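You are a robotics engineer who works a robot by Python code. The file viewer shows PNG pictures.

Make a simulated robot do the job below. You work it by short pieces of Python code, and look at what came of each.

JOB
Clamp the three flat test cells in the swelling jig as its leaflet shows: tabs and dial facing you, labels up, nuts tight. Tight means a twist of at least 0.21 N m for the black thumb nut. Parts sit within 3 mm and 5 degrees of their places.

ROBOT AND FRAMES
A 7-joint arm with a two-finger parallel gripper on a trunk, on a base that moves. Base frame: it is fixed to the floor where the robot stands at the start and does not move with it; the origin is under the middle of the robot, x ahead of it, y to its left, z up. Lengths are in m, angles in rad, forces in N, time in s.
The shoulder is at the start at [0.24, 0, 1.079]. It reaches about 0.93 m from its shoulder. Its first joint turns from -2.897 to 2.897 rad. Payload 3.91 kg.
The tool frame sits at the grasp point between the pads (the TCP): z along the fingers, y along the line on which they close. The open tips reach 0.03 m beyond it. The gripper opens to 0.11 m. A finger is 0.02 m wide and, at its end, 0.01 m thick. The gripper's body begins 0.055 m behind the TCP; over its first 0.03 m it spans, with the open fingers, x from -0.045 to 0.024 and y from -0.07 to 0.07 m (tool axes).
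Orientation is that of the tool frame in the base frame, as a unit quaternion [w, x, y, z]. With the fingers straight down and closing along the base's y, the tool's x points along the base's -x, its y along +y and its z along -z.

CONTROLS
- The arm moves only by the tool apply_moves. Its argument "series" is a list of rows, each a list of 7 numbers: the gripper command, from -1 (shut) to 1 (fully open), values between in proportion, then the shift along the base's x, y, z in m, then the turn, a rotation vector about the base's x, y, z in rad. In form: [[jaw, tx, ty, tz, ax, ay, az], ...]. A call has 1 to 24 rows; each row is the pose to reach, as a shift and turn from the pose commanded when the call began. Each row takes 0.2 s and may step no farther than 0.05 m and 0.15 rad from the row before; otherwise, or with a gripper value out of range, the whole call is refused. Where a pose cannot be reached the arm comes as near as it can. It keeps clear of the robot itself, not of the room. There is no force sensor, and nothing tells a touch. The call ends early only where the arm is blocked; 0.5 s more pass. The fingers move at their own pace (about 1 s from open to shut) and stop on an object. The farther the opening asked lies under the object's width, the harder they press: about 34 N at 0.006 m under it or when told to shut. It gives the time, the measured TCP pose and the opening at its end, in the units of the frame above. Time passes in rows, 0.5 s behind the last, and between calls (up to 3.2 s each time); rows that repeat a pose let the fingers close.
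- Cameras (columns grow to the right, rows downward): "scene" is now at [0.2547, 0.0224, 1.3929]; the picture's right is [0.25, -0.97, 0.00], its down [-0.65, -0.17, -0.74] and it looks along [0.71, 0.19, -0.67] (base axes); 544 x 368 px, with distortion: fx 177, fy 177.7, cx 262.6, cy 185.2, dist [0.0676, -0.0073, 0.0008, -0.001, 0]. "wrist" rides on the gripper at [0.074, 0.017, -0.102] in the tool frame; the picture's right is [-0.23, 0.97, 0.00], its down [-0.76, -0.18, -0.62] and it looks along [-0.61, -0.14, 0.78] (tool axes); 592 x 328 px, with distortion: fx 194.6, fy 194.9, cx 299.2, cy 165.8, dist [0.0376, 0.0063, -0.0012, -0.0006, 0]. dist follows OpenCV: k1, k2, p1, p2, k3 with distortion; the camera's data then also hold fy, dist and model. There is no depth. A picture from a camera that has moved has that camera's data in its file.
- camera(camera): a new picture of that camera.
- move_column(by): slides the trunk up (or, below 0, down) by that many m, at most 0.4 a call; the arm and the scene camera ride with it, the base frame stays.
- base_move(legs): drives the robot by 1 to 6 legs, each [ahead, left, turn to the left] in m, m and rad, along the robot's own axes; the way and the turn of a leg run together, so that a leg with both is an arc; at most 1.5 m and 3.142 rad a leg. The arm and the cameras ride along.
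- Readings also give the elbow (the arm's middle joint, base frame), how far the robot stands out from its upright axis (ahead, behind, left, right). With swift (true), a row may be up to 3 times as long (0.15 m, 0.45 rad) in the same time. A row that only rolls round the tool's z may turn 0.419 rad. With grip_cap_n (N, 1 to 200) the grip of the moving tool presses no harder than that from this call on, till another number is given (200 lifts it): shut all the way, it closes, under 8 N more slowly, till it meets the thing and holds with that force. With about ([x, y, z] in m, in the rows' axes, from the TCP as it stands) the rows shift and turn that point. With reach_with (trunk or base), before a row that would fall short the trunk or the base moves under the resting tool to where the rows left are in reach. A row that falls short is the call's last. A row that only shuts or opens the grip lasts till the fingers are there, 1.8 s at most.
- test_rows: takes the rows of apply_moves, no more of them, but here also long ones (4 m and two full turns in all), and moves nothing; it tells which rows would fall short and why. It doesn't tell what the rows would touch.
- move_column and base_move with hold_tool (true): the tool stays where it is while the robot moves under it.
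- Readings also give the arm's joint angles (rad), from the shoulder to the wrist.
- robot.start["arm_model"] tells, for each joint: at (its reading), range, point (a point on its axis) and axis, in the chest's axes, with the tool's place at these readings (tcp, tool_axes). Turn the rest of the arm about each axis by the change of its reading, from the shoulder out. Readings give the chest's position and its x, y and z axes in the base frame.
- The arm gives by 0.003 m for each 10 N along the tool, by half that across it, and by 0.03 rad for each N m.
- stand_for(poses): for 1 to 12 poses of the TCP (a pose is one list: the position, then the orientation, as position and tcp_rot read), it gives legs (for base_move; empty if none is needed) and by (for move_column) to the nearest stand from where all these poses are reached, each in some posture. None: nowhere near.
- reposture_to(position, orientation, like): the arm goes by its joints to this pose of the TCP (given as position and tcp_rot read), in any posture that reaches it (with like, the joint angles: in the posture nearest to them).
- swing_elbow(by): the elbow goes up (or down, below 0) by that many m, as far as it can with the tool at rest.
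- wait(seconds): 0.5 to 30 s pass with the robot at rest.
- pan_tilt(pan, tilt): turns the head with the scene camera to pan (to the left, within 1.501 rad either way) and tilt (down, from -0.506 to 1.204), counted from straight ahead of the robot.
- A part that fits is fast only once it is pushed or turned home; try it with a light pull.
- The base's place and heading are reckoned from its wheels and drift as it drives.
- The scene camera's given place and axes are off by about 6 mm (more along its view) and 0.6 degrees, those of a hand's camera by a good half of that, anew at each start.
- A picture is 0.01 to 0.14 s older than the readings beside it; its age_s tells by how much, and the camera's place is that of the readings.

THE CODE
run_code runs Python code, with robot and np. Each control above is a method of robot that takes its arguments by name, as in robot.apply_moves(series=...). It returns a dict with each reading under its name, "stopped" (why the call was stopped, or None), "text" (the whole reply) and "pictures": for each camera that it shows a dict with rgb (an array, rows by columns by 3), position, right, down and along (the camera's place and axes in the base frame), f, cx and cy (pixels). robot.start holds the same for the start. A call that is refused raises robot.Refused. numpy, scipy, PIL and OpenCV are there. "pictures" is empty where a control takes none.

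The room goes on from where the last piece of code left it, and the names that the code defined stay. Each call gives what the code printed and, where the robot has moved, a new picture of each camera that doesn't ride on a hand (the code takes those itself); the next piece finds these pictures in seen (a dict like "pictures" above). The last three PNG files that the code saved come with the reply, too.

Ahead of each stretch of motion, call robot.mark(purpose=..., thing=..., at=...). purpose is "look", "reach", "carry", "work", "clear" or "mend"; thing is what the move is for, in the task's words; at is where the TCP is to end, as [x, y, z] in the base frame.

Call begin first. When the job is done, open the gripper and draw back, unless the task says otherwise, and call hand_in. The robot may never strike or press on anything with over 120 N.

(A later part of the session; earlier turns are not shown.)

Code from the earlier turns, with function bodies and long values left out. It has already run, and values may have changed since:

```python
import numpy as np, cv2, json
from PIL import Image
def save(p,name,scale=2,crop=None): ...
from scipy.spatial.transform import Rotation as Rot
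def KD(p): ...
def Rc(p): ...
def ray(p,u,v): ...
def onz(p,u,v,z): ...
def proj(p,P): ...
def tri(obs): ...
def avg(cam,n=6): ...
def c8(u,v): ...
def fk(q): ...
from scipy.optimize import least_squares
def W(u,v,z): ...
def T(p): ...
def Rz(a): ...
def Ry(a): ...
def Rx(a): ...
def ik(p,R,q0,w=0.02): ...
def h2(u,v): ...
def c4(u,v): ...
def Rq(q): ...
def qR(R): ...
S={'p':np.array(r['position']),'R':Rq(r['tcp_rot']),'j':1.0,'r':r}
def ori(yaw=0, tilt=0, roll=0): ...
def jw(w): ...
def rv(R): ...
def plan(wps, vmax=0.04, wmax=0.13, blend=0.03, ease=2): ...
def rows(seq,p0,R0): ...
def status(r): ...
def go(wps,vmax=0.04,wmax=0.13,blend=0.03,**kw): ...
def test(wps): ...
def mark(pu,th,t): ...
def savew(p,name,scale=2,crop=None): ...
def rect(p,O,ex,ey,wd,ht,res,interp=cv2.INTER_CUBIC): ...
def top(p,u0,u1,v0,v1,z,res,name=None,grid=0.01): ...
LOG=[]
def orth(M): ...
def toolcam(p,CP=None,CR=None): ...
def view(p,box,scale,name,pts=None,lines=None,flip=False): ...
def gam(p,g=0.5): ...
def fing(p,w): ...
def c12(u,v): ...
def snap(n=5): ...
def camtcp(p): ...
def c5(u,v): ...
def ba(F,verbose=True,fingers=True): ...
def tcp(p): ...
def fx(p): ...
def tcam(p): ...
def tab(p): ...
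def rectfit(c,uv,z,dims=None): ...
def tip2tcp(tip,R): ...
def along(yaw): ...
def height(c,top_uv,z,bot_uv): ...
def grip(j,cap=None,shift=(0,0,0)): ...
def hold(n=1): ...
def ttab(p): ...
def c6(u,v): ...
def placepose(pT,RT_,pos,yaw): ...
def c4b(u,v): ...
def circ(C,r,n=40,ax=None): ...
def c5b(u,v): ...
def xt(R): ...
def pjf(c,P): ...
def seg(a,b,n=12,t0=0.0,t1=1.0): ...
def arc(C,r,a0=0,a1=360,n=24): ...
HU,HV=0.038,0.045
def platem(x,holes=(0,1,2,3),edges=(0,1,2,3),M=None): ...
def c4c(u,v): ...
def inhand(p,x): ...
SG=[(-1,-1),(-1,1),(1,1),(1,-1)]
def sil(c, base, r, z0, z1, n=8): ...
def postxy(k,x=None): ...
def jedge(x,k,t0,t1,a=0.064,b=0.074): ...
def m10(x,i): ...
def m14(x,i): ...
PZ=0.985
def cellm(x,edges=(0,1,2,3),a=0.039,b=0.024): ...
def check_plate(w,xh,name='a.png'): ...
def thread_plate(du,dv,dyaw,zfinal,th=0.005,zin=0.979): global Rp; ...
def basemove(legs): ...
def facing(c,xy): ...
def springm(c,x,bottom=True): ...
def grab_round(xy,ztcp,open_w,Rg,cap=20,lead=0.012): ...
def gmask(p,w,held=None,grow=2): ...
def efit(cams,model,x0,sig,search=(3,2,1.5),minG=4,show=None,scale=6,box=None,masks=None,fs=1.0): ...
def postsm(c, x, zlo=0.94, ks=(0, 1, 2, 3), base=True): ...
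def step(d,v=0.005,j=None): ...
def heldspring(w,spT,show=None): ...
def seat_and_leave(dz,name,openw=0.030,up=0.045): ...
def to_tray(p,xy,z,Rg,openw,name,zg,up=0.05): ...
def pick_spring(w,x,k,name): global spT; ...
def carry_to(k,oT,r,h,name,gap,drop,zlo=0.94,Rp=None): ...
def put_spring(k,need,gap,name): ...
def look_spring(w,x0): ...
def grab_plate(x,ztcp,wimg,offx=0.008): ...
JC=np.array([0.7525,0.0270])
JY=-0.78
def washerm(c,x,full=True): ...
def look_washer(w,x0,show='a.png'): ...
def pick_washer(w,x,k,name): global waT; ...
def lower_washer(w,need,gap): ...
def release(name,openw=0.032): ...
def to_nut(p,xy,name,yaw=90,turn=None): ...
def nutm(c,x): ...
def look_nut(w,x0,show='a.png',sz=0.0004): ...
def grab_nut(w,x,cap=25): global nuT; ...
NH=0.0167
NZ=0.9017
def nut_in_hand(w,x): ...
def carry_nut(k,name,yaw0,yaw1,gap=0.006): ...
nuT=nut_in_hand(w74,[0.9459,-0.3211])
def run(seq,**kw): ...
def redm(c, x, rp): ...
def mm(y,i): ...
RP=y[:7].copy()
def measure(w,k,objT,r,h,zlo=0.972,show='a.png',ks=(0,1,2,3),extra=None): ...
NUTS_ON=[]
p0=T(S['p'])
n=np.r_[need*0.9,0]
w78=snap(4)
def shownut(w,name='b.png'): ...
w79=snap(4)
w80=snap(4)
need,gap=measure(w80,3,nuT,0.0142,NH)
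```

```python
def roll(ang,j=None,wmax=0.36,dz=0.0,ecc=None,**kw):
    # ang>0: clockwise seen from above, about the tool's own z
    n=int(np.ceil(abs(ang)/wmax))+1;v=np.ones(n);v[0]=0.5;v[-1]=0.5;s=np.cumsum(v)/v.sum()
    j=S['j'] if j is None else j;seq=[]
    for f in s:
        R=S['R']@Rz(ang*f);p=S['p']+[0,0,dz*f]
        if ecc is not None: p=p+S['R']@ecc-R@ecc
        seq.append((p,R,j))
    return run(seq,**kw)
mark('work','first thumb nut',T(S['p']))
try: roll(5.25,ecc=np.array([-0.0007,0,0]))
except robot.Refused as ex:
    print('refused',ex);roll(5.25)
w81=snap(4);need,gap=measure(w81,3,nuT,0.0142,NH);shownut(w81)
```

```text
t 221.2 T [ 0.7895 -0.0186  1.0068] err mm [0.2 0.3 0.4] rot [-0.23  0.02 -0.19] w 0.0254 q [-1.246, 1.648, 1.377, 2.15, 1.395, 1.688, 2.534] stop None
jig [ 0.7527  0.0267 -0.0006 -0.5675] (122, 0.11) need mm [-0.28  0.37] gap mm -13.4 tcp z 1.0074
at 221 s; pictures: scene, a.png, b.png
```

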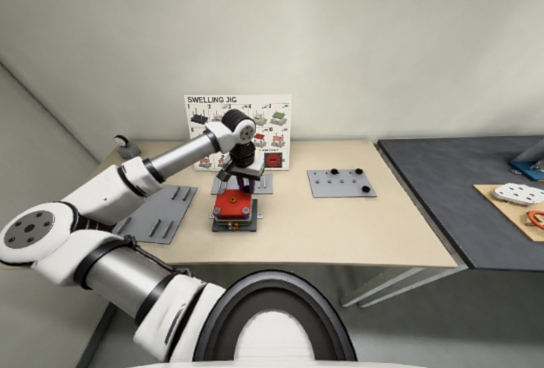

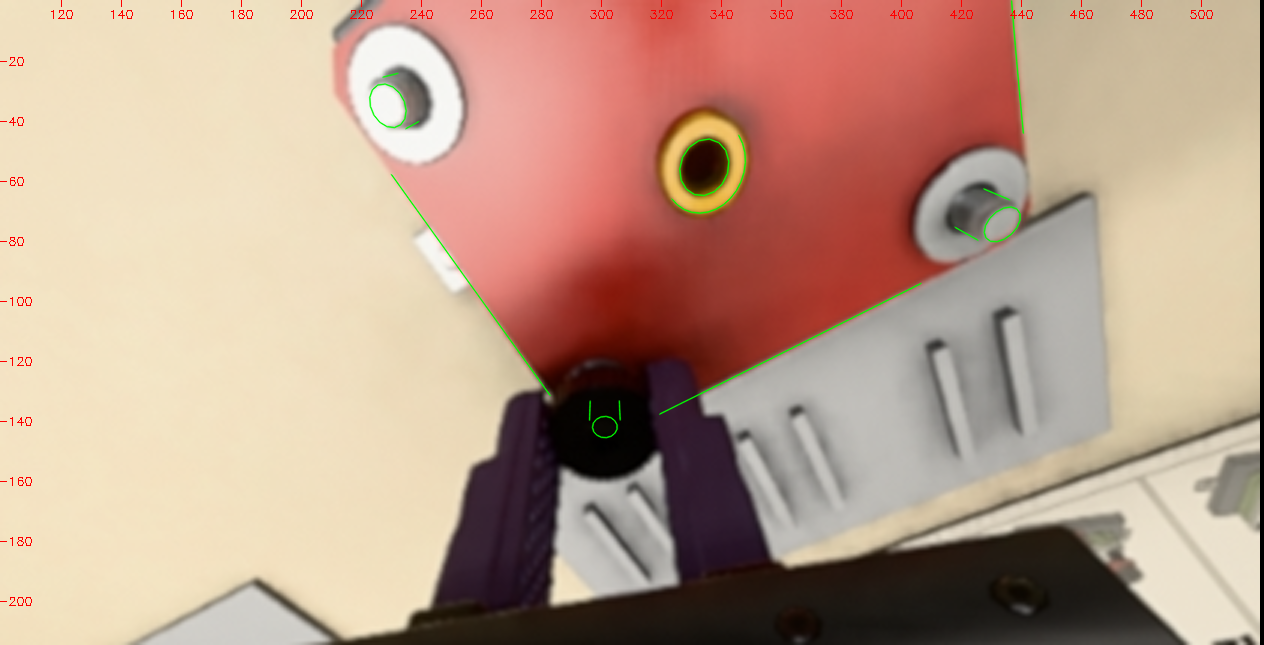

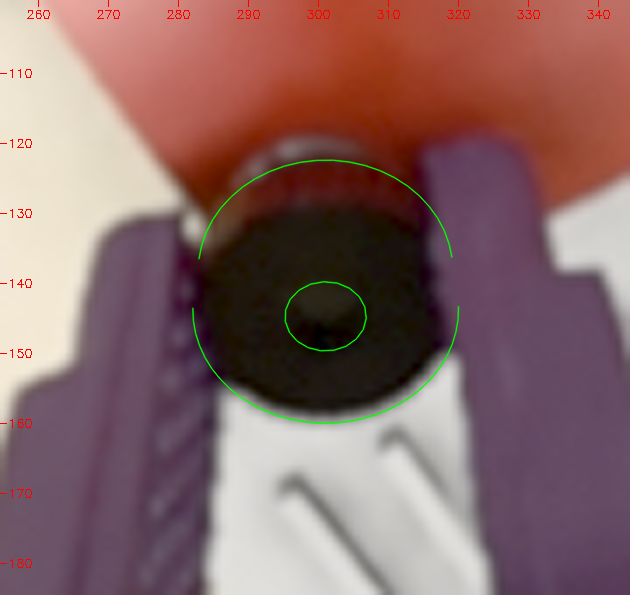

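```python
def nut_z(w,k,show=None,z0=0.989):
    xj=measure.xj;b=postxy(k,xj);c=tab(w)
    x,e=efit([c],lambda x,i:nutm(c,[x[1],x[2],x[0]+xj[2],0.008,0.0139,0.0043])[:1],[z0,b[0],b[1]],[.005,.00003,.00003],search=(5,2,1.2),masks=[gmask(w,w['w'],grow=1)],minG=2,show=show,scale=7,box=(255,100,345,185))
    print('nut top z',round(x[0],4),e);return x[0]
def imrot(wa,wb):
    # turn of the hand about its z between two pictures, from the still surroundings (mrad), and its shift (mm)
    ga=cv2.cvtColor(wa['rgb'],cv2.COLOR_RGB2GRAY);gb=cv2.cvtColor(wb['rgb'],cv2.COLOR_RGB2GRAY)
    m=~(gmask(wa,wa['w'],(np.array([0,0,0.019]),0.017,0.017),grow=8)|gmask(wb,wb['w'],grow=8));m[:6]=0;m[:,:6]=0;m[:,-6:]=0;m[-6:]=0
    P=cv2.goodFeaturesToTrack(ga,200,0.004,6,mask=m.astype(np.uint8))
    def hp(g): g=g.astype(np.float32);return np.clip(128+90*np.log((g+20)/(cv2.GaussianBlur(g,(0,0),6)+20)),0,255).astype(np.uint8)
    Q,st,er=cv2.calcOpticalFlowPyrLK(hp(ga),hp(gb),P,None,winSize=(13,13),maxLevel=1);ok=st[:,0]>0;P=P[ok,0];Q=Q[ok,0]
    c=tab(wa);t,R=ttab(wa);X=[]
    for u,v in P:
        q=onz(c,u,v,0.968)
        if abs(q[0]-JC[0])>0.055 or abs(q[1]-JC[1])>0.062:
            o,d=ray(c,u,v);q=onz(c,u,v,0.888) if d[2]<-0.3 else o+0.6*d
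        X.append(R.T@(q-t))
    X=np.array(X);tc=tcam(wa)
    s=least_squares(lambda x:(pjf(tc,(X-x[3:])@Rot.from_rotvec(x[:3]).as_matrix())-Q).ravel()/0.1,np.zeros(6),loss='cauchy',x_scale=1e-3)
    print('hand turned mrad',(s.x[:3]*1e3).round(1),'moved mm',(s.x[3:]*1e3).round(2),len(P));return s.x
for w in (w78,w80,w81): measure(w,3,nuT,0.0142,NH,show=None);nut_z(w,3)
imrot(w79,w80)
grip(jw(0.036))
w82=snap(4);measure(w82,3,nuT,0.0142,NH);nut_z(w82,3,'b.png');imrot(w81,w82)
```

```text
jig [ 0.7526  0.0265 -0.0011 -0.8023] (114, 0.1) need mm [ 0.22 -0.09] gap mm -5.9 tcp z 1.0148
nut top z 0.9957 (17, 0.09)
jig [ 0.7523  0.026  -0.0001 -0.8794] (112, 0.12) need mm [-0.14 -0.38] gap mm -10.8 tcp z 1.01
nut top z 0.9899 (17, 0.09)
jig [ 0.7527  0.0267 -0.0006 -0.5675] (122, 0.11) need mm [-0.28  0.37] gap mm -13.4 tcp z 1.0074
nut top z 0.9886 (15, 0.19)
hand turned mrad [-1.   1.4  0.5] moved mm [-0.06 -0.08  0.06] 200
t 221.9 T [ 0.7893 -0.0182  1.005 ] err mm [ 0.   0.6 -1.4] rot [-0.23  0.02 -0.3 ] w 0.0365 q [-1.25, 1.644, 1.379, 2.154, 1.396, 1.688, 2.536] stop None
jig [ 0.7532  0.0268 -0.0005 -0.5894] (118, 0.15) need mm [ 0.79 -0.63] gap mm -14.6 tcp z 1.0061
nut top z 0.9887 (26, 0.2)
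hand turned mrad [ 1.1 -0.3  1.6] moved mm [1.45 0.73 1.1 ] 194
at 222 s; pictures: scene, a.png, b.png
```

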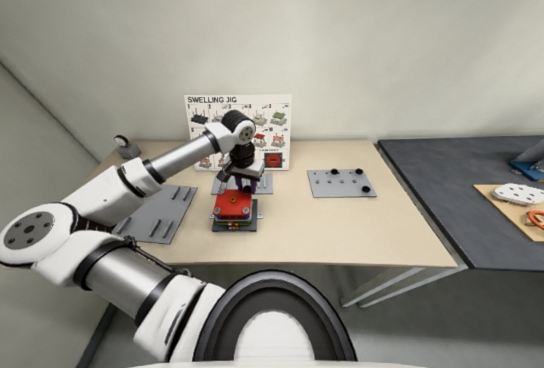

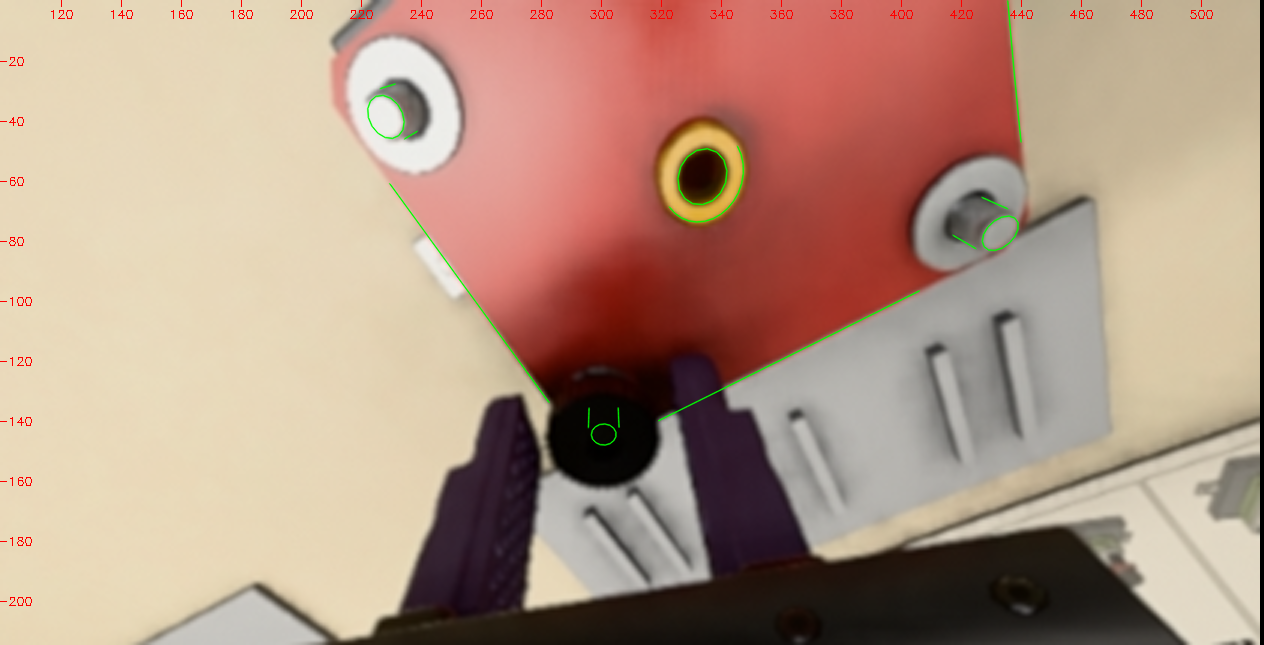

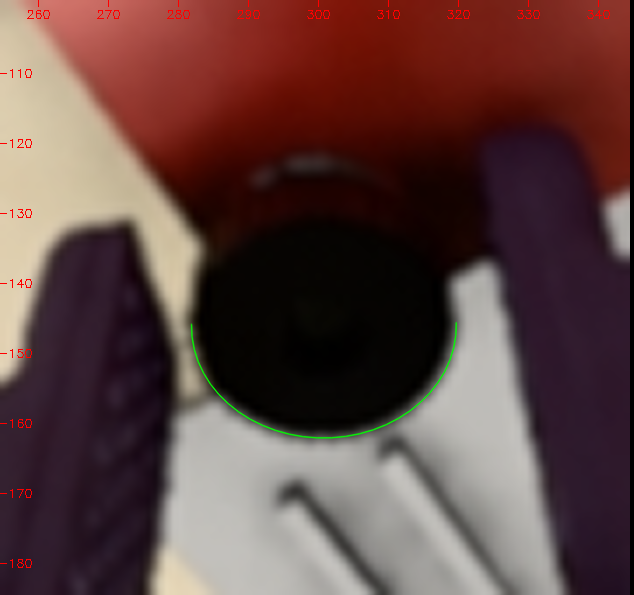

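```python
def rollseq(p0,R0,ang,j,p1=None,wmax=0.40):
    n=int(np.ceil(abs(ang)/wmax))+1;v=np.ones(n);v[0]=0.5;v[-1]=0.5;s=np.cumsum(v)/v.sum()
    p1=p0 if p1 is None else p1
    return [(p0+(p1-p0)*f,R0@Rz(ang*f),j) for f in s]
def stroke(k,pc,back=5.25,fwd=5.25,cap=25,dz=-0.001,opened=False):
    seq=[] if opened else [(S['p'],S['R'],jw(0.036))]
    seq+=rollseq(S['p'],S['R'],-back,jw(0.036),W(*pc));seq.append((seq[-1][0],seq[-1][1],-1))
    run(seq,grip_cap_n=cap)
    wa=snap(3);measure(wa,k,nuT,0.0142,NH,show=None);za=nut_z(wa,k)
    run(rollseq(S['p'],S['R'],fwd,-1,S['p']+[0,0,dz],0.36))
    wb=snap(4);measure(wb,k,nuT,0.0142,NH,show=None);zb=nut_z(wb,k);return wa,wb
def letgo(wb,k):
    grip(jw(0.036));w=snap(4);measure(w,k,nuT,0.0142,NH);z=nut_z(w,k,'b.png');return w,z,imrot(wb,w)
PC=np.array([0.7905,-0.0196,1.0078])
wa,wb=stroke(3,PC,opened=True)
w83,z,ro=letgo(wb,3)
```

```text
t 226.9 T [ 0.7894 -0.0174  1.0075] err mm [-1.1  2.2 -0.3] rot [-0.03  0.16 -0.17] w 0.0268 q [-1.276, 1.923, 1.522, 2.152, 1.248, 1.421, -2.653] stop None
jig [ 0.7523  0.0275 -0.0001 -0.8474] (113, 0.19) need mm [-0.31  0.54] gap mm -13.1 tcp z 1.0076
nut top z 0.9889 (16, 0.1)
t 230.5 T [ 0.7894 -0.0184  1.007 ] err mm [-1.1  1.2  0.2] rot [-0.11  0.12 -0.07] w 0.0268 q [-1.237, 1.62, 1.374, 2.152, 1.417, 1.709, 2.525] stop None
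jig [ 0.7521  0.027   0.     -0.6505] (122, 0.11) need mm [-0.38  0.38] gap mm -14.1 tcp z 1.0066
nut top z 0.9876 (16, 0.2)
t 231.2 T [ 0.7892 -0.0204  1.0064] err mm [-1.3 -0.8 -0.4] rot [-0.11  0.12 -0.3 ] w 0.0362 q [-1.236, 1.62, 1.374, 2.154, 1.417, 1.709, 2.525] stop None
jig [ 0.7521  0.0272 -0.0002 -0.4819] (119, 0.14) need mm [-0.29  1.87] gap mm -14.2 tcp z 1.0066
nut top z 0.9877 (30, 0.29)
hand turned mrad [0.6 0.4 4.8] moved mm [-0.41 -1.44  0.1 ] 199
at 231 s; pictures: scene, a.png, b.png
```

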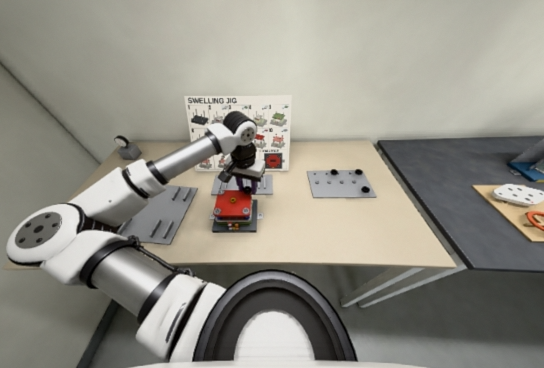

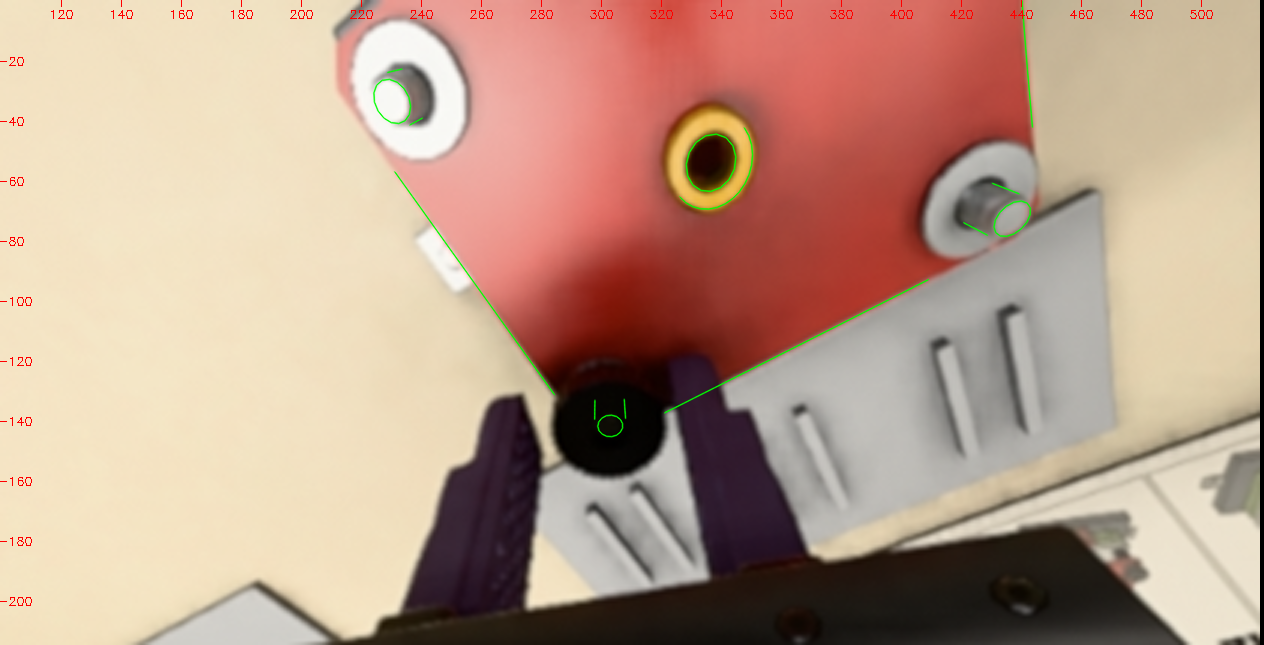

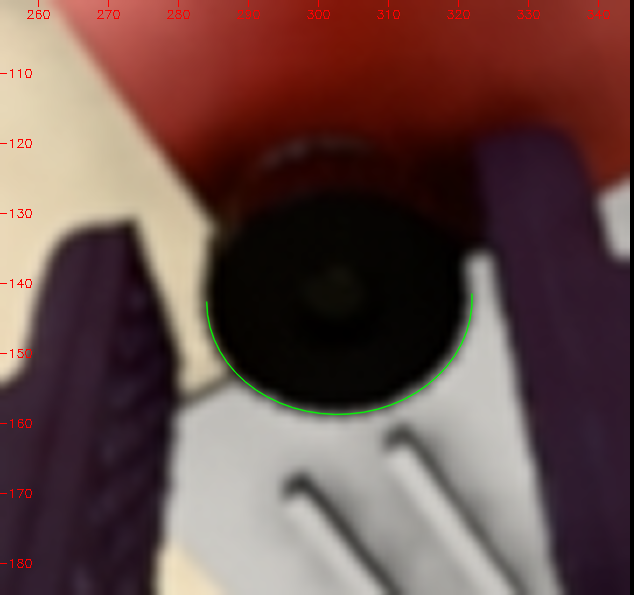

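```python
PC=np.array([0.7908,-0.0182,1.0068])
wa,wb=stroke(3,PC,opened=True)
w84,z,ro=letgo(wb,3)
```

```text
t 236.1 T [ 0.7899 -0.0175  1.0064] err mm [-0.9  0.7 -0.4] rot [ 0.25  0.38 -0.23] w 0.027 q [-1.271, 1.885, 1.506, 2.147, 1.269, 1.461, -2.662] stop None
jig [ 0.7529  0.0261 -0.0004 -0.8526] (116, 0.17) need mm [-0.11 -0.32] gap mm -13.5 tcp z 1.0073
nut top z 0.988 (18, 0.01)
t 239.9 T [ 0.7917 -0.0188  1.0059] err mm [ 0.9 -0.6  0.1] rot [-0.45  0.15 -0.3 ] w 0.0255 q [-1.234, 1.611, 1.363, 2.145, 1.414, 1.721, 2.534] stop None
jig [ 0.7532  0.0269  0.0002 -0.6423] (120, 0.2) need mm [-1.51  0.75] gap mm -14.5 tcp z 1.0062
nut top z 0.9865 (15, 0.11)
t 240.7 T [ 0.7911 -0.017   1.006 ] err mm [0.3 1.2 0.2] rot [-0.33  0.25  0.04] w 0.0361 q [-1.236, 1.611, 1.363, 2.143, 1.415, 1.721, 2.531] stop None
jig [ 0.7525  0.027  -0.0003 -0.5823] (121, 0.18) need mm [-1.49 -0.85] gap mm -14.5 tcp z 1.0062
nut top z 0.9865 (24, 0.2)
hand turned mrad [ 0.1 -0.8 -7.5] moved mm [ 0.56  1.57 -0.07] 198
at 241 s; pictures: scene, a.png, b.png
```

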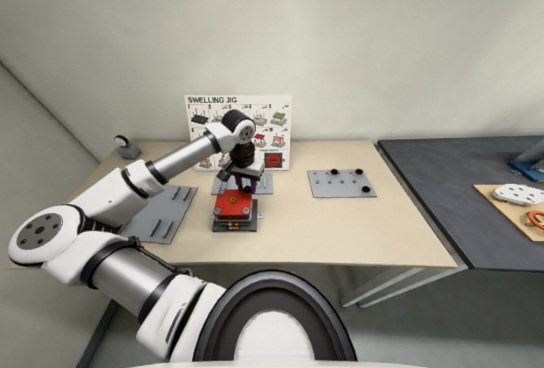

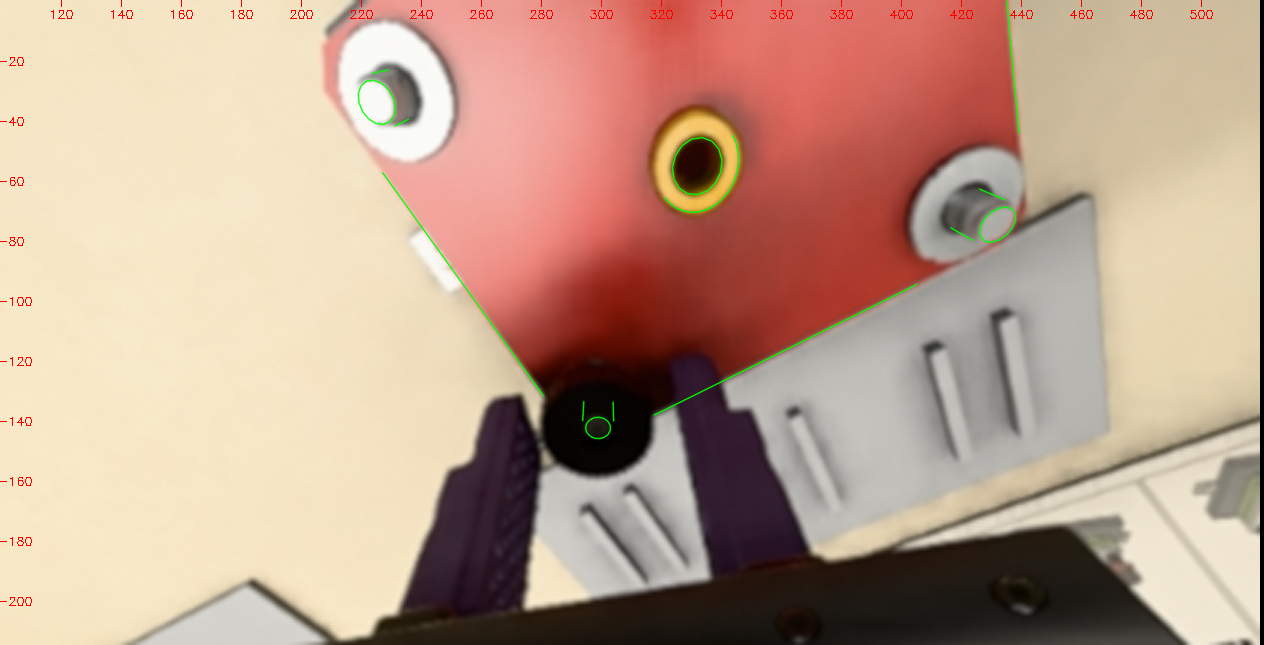

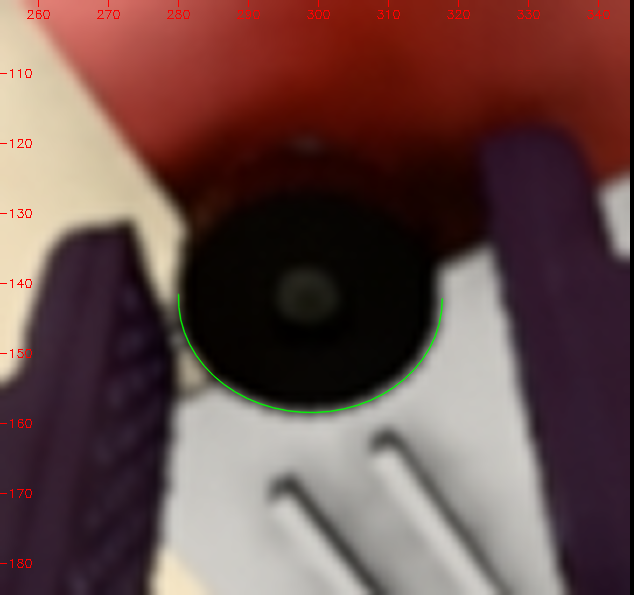

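```python
PC=np.array([0.7904,-0.0189,1.0056])
wa,wb=stroke(3,PC,opened=True,cap=20,dz=-0.0006)
print(S['r']['text'])
w85,z,ro=letgo(wb,3)
```

```text
t 245.0 T [ 0.7897 -0.0168  1.0048] err mm [-0.7  2.1 -0.8] rot [-0.16  0.38 -0.07] w 0.027 q [-1.274, 1.913, 1.525, 2.15, 1.255, 1.426, -2.655] stop None
jig [ 0.7527  0.0273 -0.0006 -0.81  ] (109, 0.12) need mm [-0.22  0.34] gap mm -15.8 tcp z 1.005
nut top z 0.9869 (17, 0.1)
t 249.1 T [ 0.7897 -0.0188  1.0041] err mm [-0.7  0.1 -0.9] rot [-0.32  0.37 -0.19] w 0.0269 q [-1.241, 1.632, 1.375, 2.15, 1.405, 1.702, 2.531] stop None
jig [ 0.7527  0.0265 -0.0004 -0.6607] (117, 0.12) need mm [-0.31  0.23] gap mm -16.7 tcp z 1.004
nut top z 0.9856 (17, 0.09)
time: 249.1
position: [0.782, 0.1118, 1.0041]
tcp_rot: [-0.003, 0.074, 0.997, -0.003]
gripper_width: 0.0269
joint angles: [-1.241, 1.632, 1.375, 2.15, 1.405, 1.702, 2.531]
elbow: [0.5001, 0.3337, 1.1564]
joints allow a turn about the tool's z of: [0.349, -4.363]
trunk travel left (down, up): [-0.645, 0.037]
robot x, y, heading: [0.1714, -0.0518, 0.167]
stands out: [0.683, 0.34, 0.395, 0.34]
chest position: [0.3094, -0.0321, 1.129]
chest axes: [[0.9861, 0.166, -0.0003], [-0.166, 0.9861, 0.0], [0.0003, 0.0001, 1.0]]
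head pan, tilt: [0.0, 0.848]
t 250.5 T [ 0.7897 -0.0179  1.0045] err mm [-0.7  1.  -0.5] rot [-0.32  0.37 -0.19] w 0.0356 q [-1.239, 1.632, 1.374, 2.149, 1.403, 1.702, 2.531] stop None
jig [ 0.7526  0.0274 -0.0006 -0.5999] (118, 0.12) need mm [-0.24  0.24] gap mm -15.9 tcp z 1.0048
nut top z 0.9855 (30, 0.18)
hand turned mrad [-0.5  0.1 -0.5] moved mm [-0.02  0.04 -0.79] 199
at 251 s; pictures: scene, a.png, b.png
```

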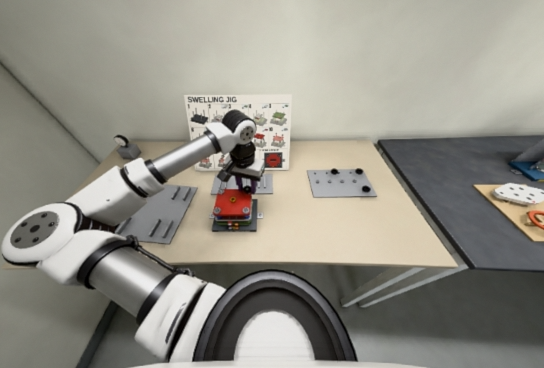

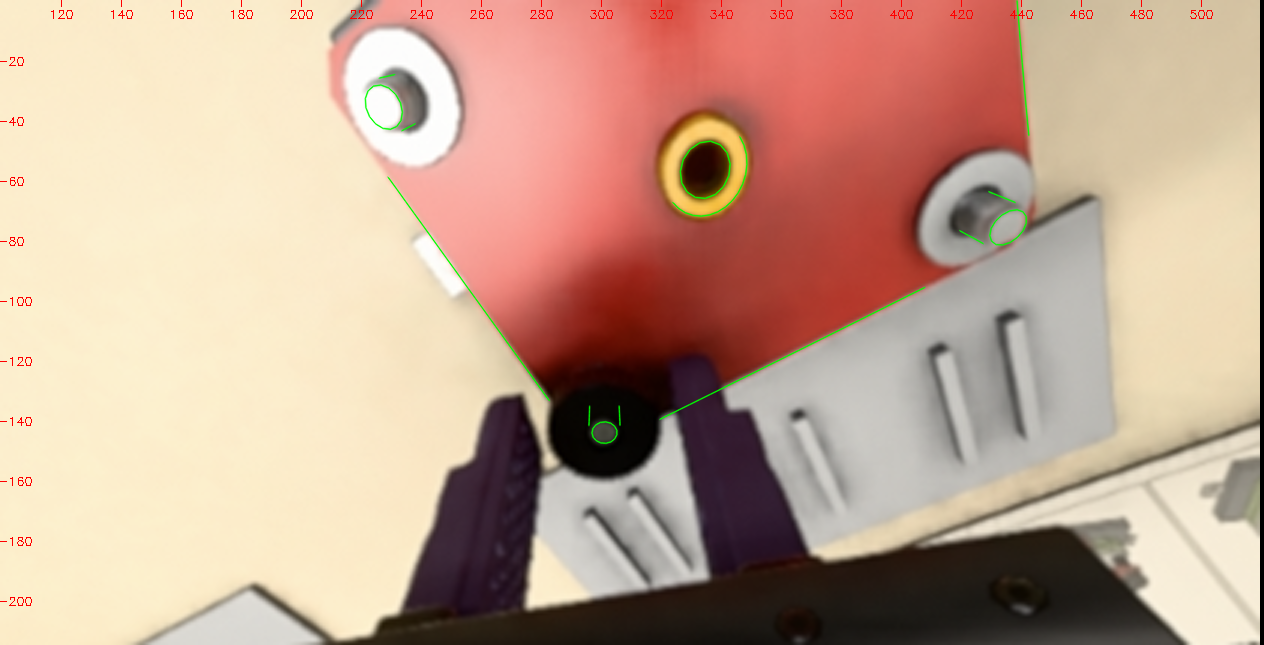

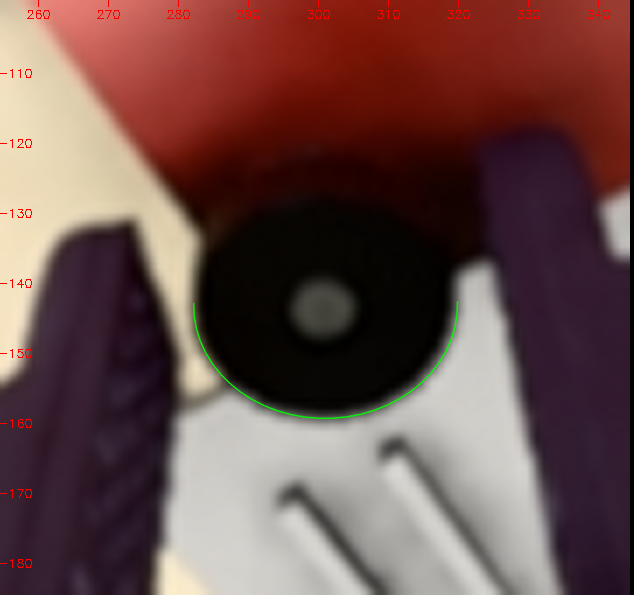

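```python
PC=np.array([0.7904,-0.0189,1.0048])
wa,wb=stroke(3,PC,opened=True,cap=20,dz=-0.0008)
w86,z,ro=letgo(wb,3)
```

```text
t 254.8 T [ 0.7897 -0.0181  1.0044] err mm [-0.7  0.8 -0.4] rot [ 0.13  0.19 -0.17] w 0.0271 q [-1.274, 1.943, 1.543, 2.154, 1.243, 1.395, -2.648] stop None
jig [ 0.7526  0.0266 -0.0004 -0.8047] (111, 0.12) need mm [-0.28  0.53] gap mm -16.0 tcp z 1.0048
nut top z 0.9859 (17, 0.09)
t 258.6 T [ 0.7893 -0.0187  1.0044] err mm [-1.1  0.2  0.4] rot [ 0.02  0.23 -0.07] w 0.0251 q [-1.241, 1.641, 1.391, 2.154, 1.41, 1.684, 2.527] stop None
jig [ 0.7524  0.0263  0.0002 -0.6581] (113, 0.14) need mm [-0.6   0.19] gap mm -17.1 tcp z 1.0037
nut top z 0.9845 (15, 0.09)
t 259.4 T [ 0.7897 -0.0199  1.003 ] err mm [-0.7 -1.  -1. ] rot [ 0.02  0.23 -0.19] w 0.0362 q [-1.239, 1.641, 1.391, 2.154, 1.41, 1.684, 2.527] stop None
jig [ 0.7522  0.0265 -0.0006 -0.6028] (117, 0.18) need mm [-0.65  1.48] gap mm -17.1 tcp z 1.0037
nut top z 0.9845 (30, 0.1)
hand turned mrad [ 0.2 -0.4  2.3] moved mm [-0.43 -1.22  0.07] 195
at 259 s; pictures: scene, a.png, b.png
```

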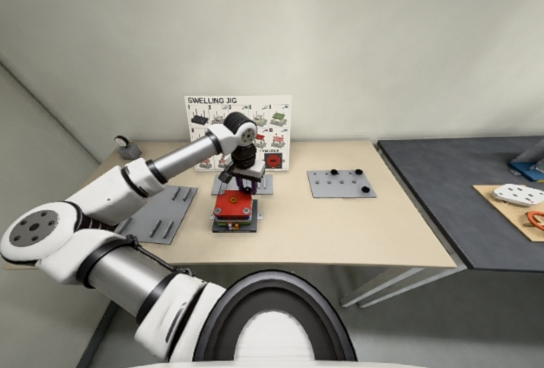

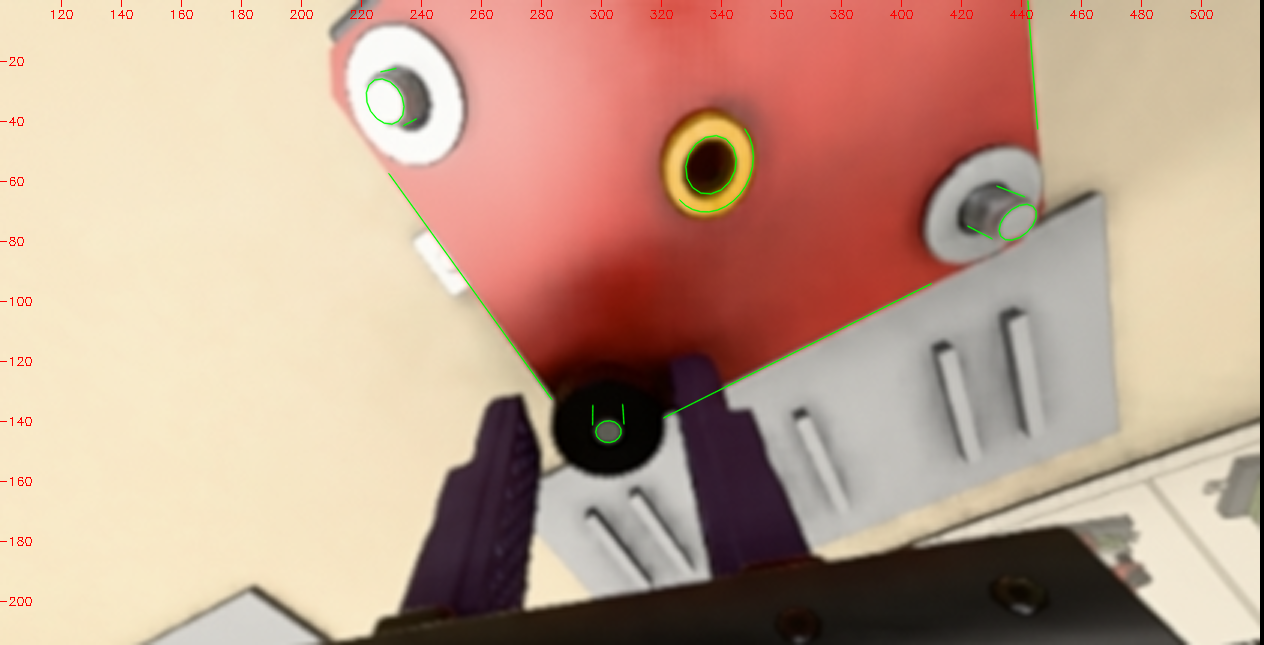

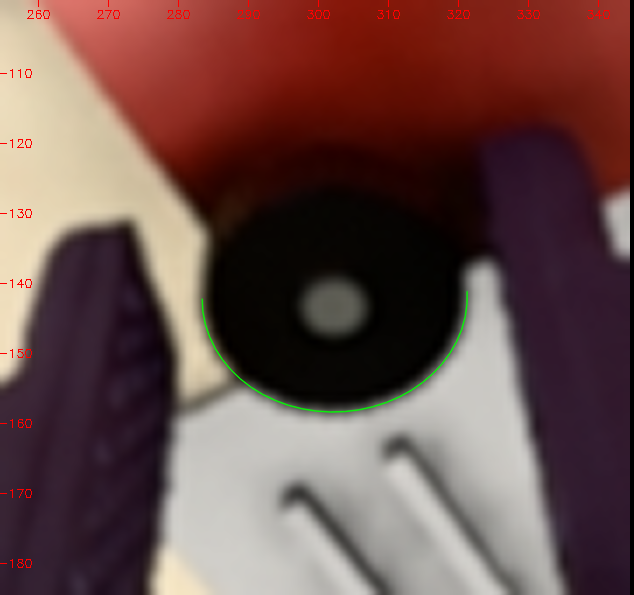

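```python
def redtilt(w,k):
    c=tab(w);mk=gmask(w,w['w'],(nuT,0.0165,0.02))
    def m(y,i):
        x=y[:4];L=redm(c,x,RP);C=np.array([x[0],x[1],RP[2]]);M=Rot.from_rotvec([y[5],y[6],0]).as_matrix()
        return postsm(c,x,0.972,[q for q in range(4) if q!=k and q not in NUTS_ON])+[(l-C)@M.T+C+[y[7],y[8],y[4]] for l in L]
    y,e=efit([c],m,[JC[0],JC[1],0,JY,0,0,0,0,0],[.002,.002,.001,.3,.002,.03,.03,.0003,.0003],search=(3,2,1.2),masks=[mk])
    print('dz',round(y[4]*1e3,2),'tilt deg',np.degrees(y[5:7]).round(2),'corners mm',[round((y[4]+y[5]*SG[q][1]*HV-y[6]*SG[q][0]*HU)*1e3,2) for q in range(4)],y[7:]*1e3,e)
for w in (w82,w83,w84,w85,w86): redtilt(w,3)
s4=avg('scene',8);save(gam(s4,0.7),'s.png',14,(205,170,275,240))
a=[view(gam(w,0.4),(265,105,340,175),6,None) for w in (LOG[-9],LOG[-6],LOG[-3])]
Image.fromarray(np.concatenate(a,1)).save('a.png')
```

```text
dz 0.01 tilt deg [0.07 0.33] corners mm [np.float64(0.17), np.float64(0.28), np.float64(-0.16), np.float64(-0.26)] [0.1507 0.1057] (119, 0.1)
dz 0.13 tilt deg [-0.1   0.18] corners mm [np.float64(0.33), np.float64(0.17), np.float64(-0.07), np.float64(0.09)] [0.1797 0.1252] (116, 0.1)
dz 0.08 tilt deg [-0.25 -0.2 ] corners mm [np.float64(0.14), np.float64(-0.25), np.float64(0.02), np.float64(0.41)] [0.1706 0.1464] (120, 0.1)
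dz 0.07 tilt deg [0.06 0.27] corners mm [np.float64(0.2), np.float64(0.29), np.float64(-0.07), np.float64(-0.16)] [0.1112 0.0413] (116, 0.1)
dz 0.09 tilt deg [0.94 0.82] corners mm [np.float64(-0.1), np.float64(1.38), np.float64(0.29), np.float64(-1.19)] [ 0.3421 -0.3543] (126, 0.11)
at 259 s; pictures: s.png, a.png
```

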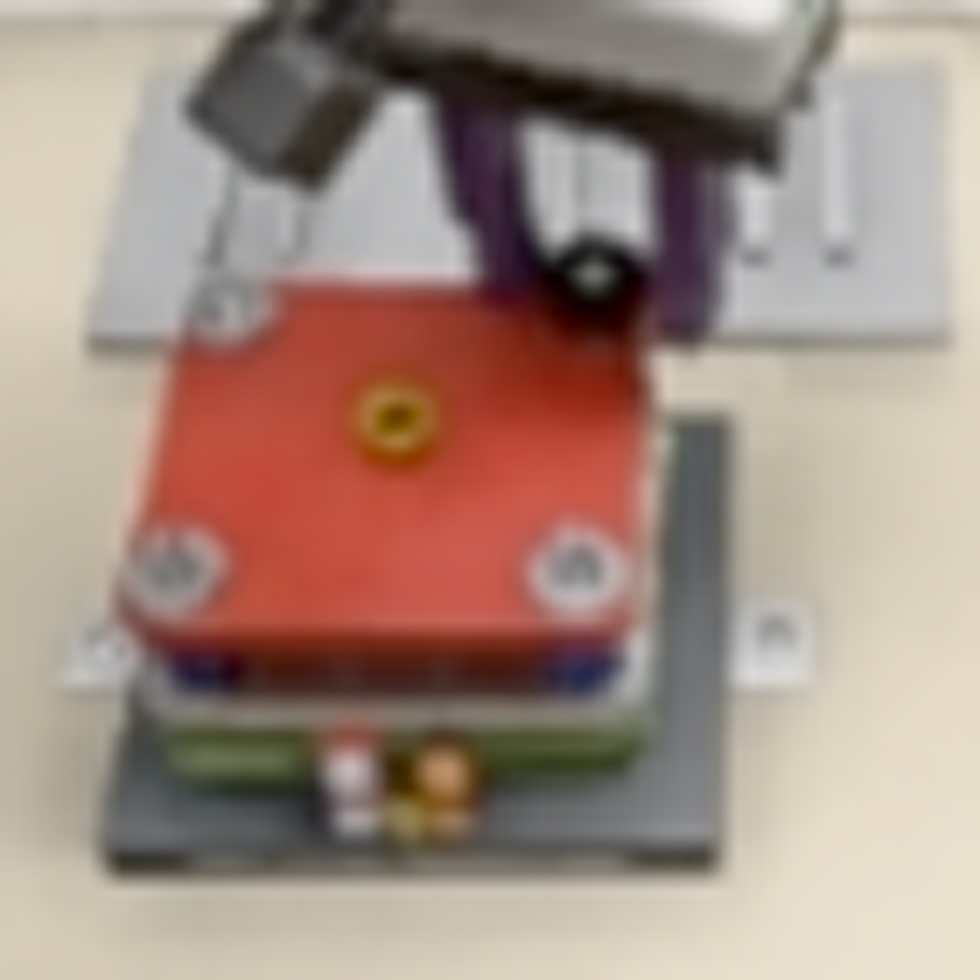

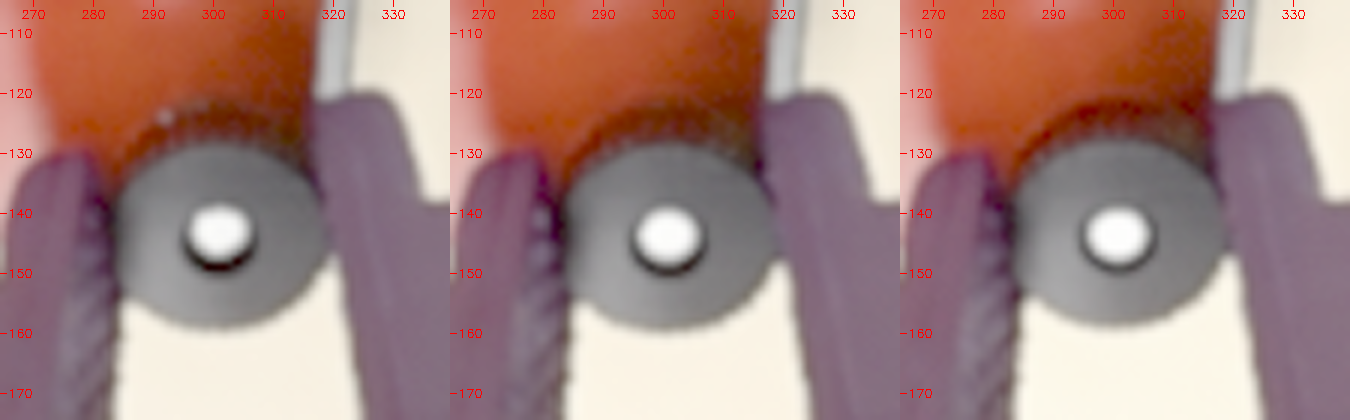

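```python
NUTS_ON=[3];NZS={3:0.9845}
p=T(S['p']);OFF=np.array([0.0005,-0.0005,0.0])
def look_nut(w,x0,show='a.png'):
    c=tab(w);x,e=efit([c],lambda x,i:nutm(c,x)[:2],[x0[0],x0[1],NZ,0.008,0.0139,0.0043],[.003,.003,.0002,.0003,.0003,.0001],search=(4,2,1.2),show=show,scale=6,masks=[gmask(w,w['w'],grow=1)],box=(245,95,355,185),minG=3);print(x,e);print(x[:3]-ttab(w)[0]);return x
def grab_nut(w,x,cap=20):
    global nuT
    d=np.array([x[0],x[1],0.9212])-ttab(w)[0];p=T(S['p'])+d
    go([(p+[0,0,0.012],S['R'],jw(0.040)),(p,S['R'],jw(0.040))],vmax=[0.012,0.007])
    grip(-1,cap)
    w=snap(4);nuT=nut_in_hand(w,x);print('in hand',nuT,w['w']);shownut(w)
    assert 0.022<w['w']<0.031 and np.abs(nuT-[0,0,0.0195]).max()<0.003;return w
mark('clear','first thumb nut',p+[0,0,0.032])
w87=to_nut(p,[0.9541,-0.3777],'second thumb nut');x=look_nut(w87,[0.9541,-0.3777])
w88=grab_nut(w87,x)
```

```text
t 263.5 T [ 0.954  -0.3793  0.9436] err mm [-0.6 -1.1 -1.4] rot [ 0.17 -0.15 -0.01] w 0.0425 q [-0.115, 1.712, 1.724, 1.232, 1.388, 1.475, 0.475] stop None
[ 0.9554 -0.3772  0.9017  0.008   0.0138  0.0043] (54, 0.09)
[ 0.0017  0.0023 -0.0421]
t 264.8 T [ 0.9558 -0.3752  0.9227] err mm [-0.5  0.7  0.3] rot [-0.    0.   -0.01] w 0.0402 q [-0.122, 1.681, 1.742, 1.234, 1.408, 1.443, 0.48] stop None
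t 265.8 T [ 0.9558 -0.3753  0.9226] err mm [-0.5  0.6  0.2] rot [-0.    0.   -0.09] w 0.0258 q [-0.122, 1.681, 1.742, 1.234, 1.408, 1.443, 0.48] stop None
in hand [0.0012 0.0001 0.0202] 0.0258
at 266 s; pictures: scene, a.png, b.png
```

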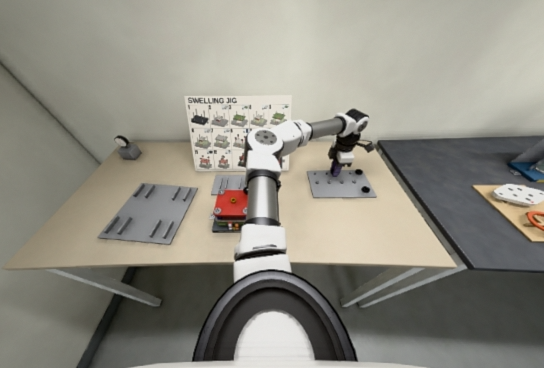

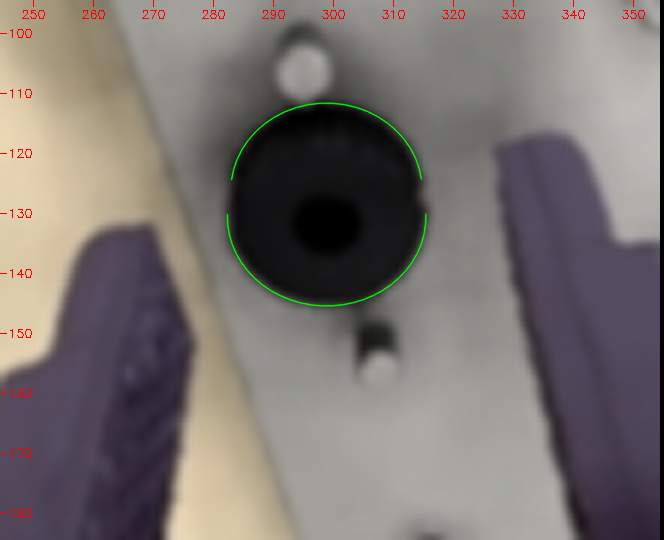

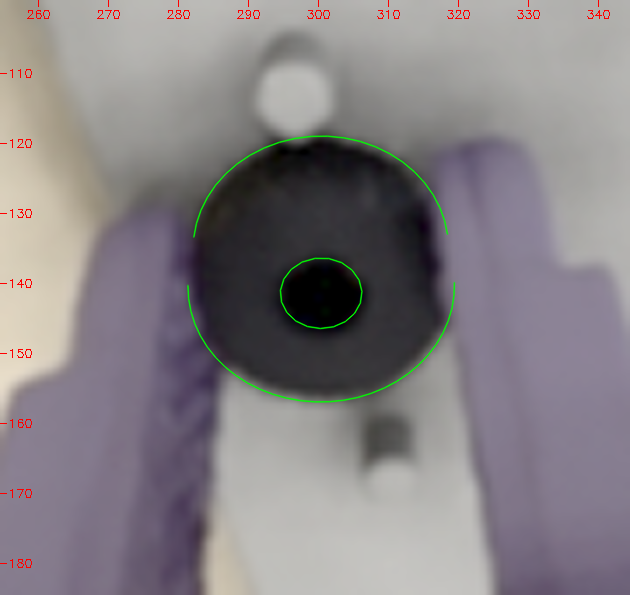

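```python
TILT=np.array([0.0001,np.radians(0.94),np.radians(0.82)])
def measure(w,k,objT,r,h,zlo=0.972,show='a.png',ks=(0,1,2,3),st=(.0003,.005,.005)):
    c=tab(w);mk=gmask(w,w['w'],(objT,r,h))
    for kk in NUTS_ON:
        b=postxy(kk);m=np.zeros(mk.shape,np.uint8);P=np.r_[arc(b+[0,0,0.966],0.013),arc(b+[0,0,0.975],0.0155),arc(b+[0,0,0.986],0.0155)];q=(P-c['position'])@Rc(c)
        if q[:,2].min()>0.02:
            cv2.fillConvexPoly(m,cv2.convexHull(np.clip(pjf(c,P),-2000,2000).round().astype(np.int32)),1)
            if kk!=k and NZS[kk]<0.9862: cv2.fillConvexPoly(m,cv2.convexHull(np.clip(pjf(c,arc(b+[0,0,PZ],0.0055)),-2000,2000).round().astype(np.int32)),0)
            mk=mk|(m>0)
    free=[q for q in ks if q not in NUTS_ON];on=[q for q in NUTS_ON if q!=k and NZS[q]<0.9862]
    def m(y,i):
        x=y[:4];C=np.array([x[0],x[1],RP[2]]);M=Rot.from_rotvec([y[5],y[6],0]).as_matrix()
        return postsm(c,x,zlo,free)+[arc(postxy(q,x)+[0,0,PZ+x[2]],0.0032,0,360,16) for q in on]+[(l-C)@M.T+C+[y[7],y[8],y[4]] for l in redm(c,x,RP)]
    y,e=efit([c],m,np.r_[JC[0],JC[1],0,JY,TILT,0.0002,0],np.r_[.001,.001,.0007,.15,st,.0002,.0002],search=(3,2,1.2),masks=[mk],show=show,scale=3,box=(100,0,520,215));xj=y[:4]
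    t,R=ttab(w);b=t+R@(objT+[0,0,h]);need=postxy(k,xj)[:2]-b[:2];measure.xj=xj;measure.y=y;measure.axis=postxy(k,xj)[:2]-t[:2]
    print('jig',xj,e,'plate dz',round(y[4]*1e3,2),'tilt',np.degrees(y[5:7]).round(2),'need mm',(need*1e3).round(2),'gap',round((b[2]-PZ-xj[2])*1e3,1),'axis-tcp',(measure.axis*1e3).round(2));return need,b[2]-PZ-xj[2]
JC=np.array([0.7525,0.0268]);JY=-0.74
w89,need,gap=carry_nut(1,'second thumb nut',90,297)
```

```text
t 272.5 T [0.7162 0.0731 1.0281] err mm [0.2 2.4 0.2] rot [0.1  0.2  0.01] w 0.0257 q [-1.655, 1.913, 1.407, 2.274, 1.206, 1.477, -2.672] stop None
jig [ 0.7531  0.0276 -0.     -0.7216] (43, 0.12) plate dz 0.17 tilt [0.95 0.76] need mm [ 0.8  -0.84] gap 6.2 axis-tcp [0.21 0.42]
at 272 s; pictures: scene, a.png
```

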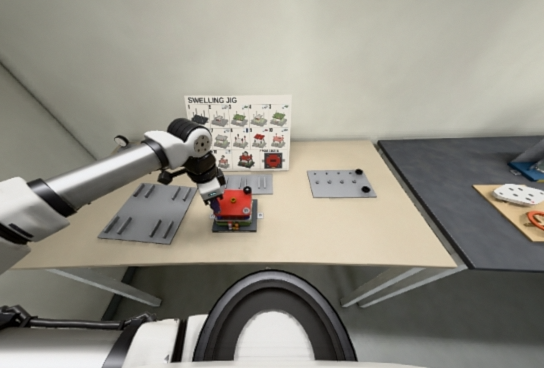

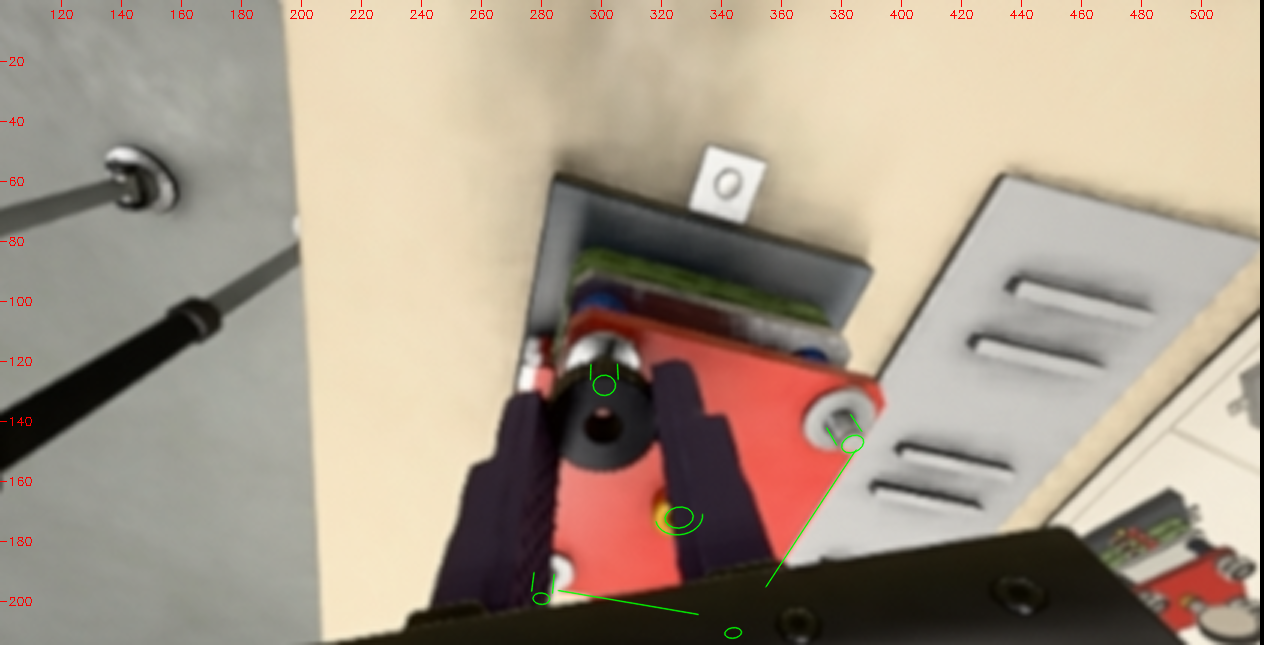

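```python
SW=5.45
def start_nut(k,need,gap,name):
    p0=T(S['p']);n=np.r_[need*0.85,0]
    go([(p0+n+[0,0,-0.003],S['R'],-1),(p0+n+[0,0,-gap-0.0130],S['R'],-1)],vmax=0.005,blend=0)
    w=snap(3);need,gap=measure(w,k,nuT,0.0142,NH,show=None);z=nut_z(w,k,'c.png')
    assert z<0.9925,'nut not down'
    mark('work',name,T(S['p']))
    t,R=ttab(w);ecc=np.r_[(R.T@np.r_[measure.axis,0])[0]*0.5+0.5*nuT[0],0,0]
    roll(SW,ecc=ecc,dz=-0.0003)
    NUTS_ON.append(k);NZS[k]=z
    wb=snap(3);measure(wb,k,nuT,0.0142,NH,show=None);nut_z(wb,k);return wb
wb=start_nut(1,need,gap,'second thumb nut')
w90,z,ro=letgo(wb,1)
```

```text
t 274.0 T [0.7154 0.0709 1.0107] err mm [-1.3  0.9  2. ] rot [0.26 0.51 0.01] w 0.0255 q [-1.641, 1.901, 1.454, 2.286, 1.246, 1.45, -2.686] stop None
jig [ 0.7521  0.0269  0.     -0.7238] (35, 0.11) plate dz 0.2 tilt [0.97 0.76] need mm [-0.04 -0.02] gap -11.3 axis-tcp [-0.66  1.32]
nut top z 0.9901 (15, 0.0)
t 277.8 T [0.7166 0.072  1.0097] err mm [-0.7  1.2  1.3] rot [-0.11  0.12 -0.08] w 0.0255 q [-1.6, 1.639, 1.344, 2.285, 1.367, 1.696, 2.704] stop None
jig [ 0.7527  0.0265  0.0001 -0.7502] (42, 0.17) plate dz 0.2 tilt [0.85 0.82] need mm [-0.03 -0.64] gap -11.8 axis-tcp [-1.11 -0.21]
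nut top z 0.9888 (14, 0.19)
t 278.5 T [0.7161 0.0715 1.0069] err mm [-1.2  0.7 -1.5] rot [-0.22  0.13 -0.2 ] w 0.0362 q [-1.599, 1.637, 1.349, 2.288, 1.37, 1.693, 2.702] stop None
jig [ 0.7524  0.0269 -0.0004 -0.7463] (44, 0.21) plate dz 0.13 tilt [0.94 0.83] need mm [0.19 1.24] gap -14.6 axis-tcp [-0.92  1.6 ]
nut top z 0.9881 (30, 0.1)
hand turned mrad [ 1.3 -3.1  6.9] moved mm [-0.05 -1.19  2.15] 132
at 279 s; pictures: scene, c.png, a.png, b.png
```

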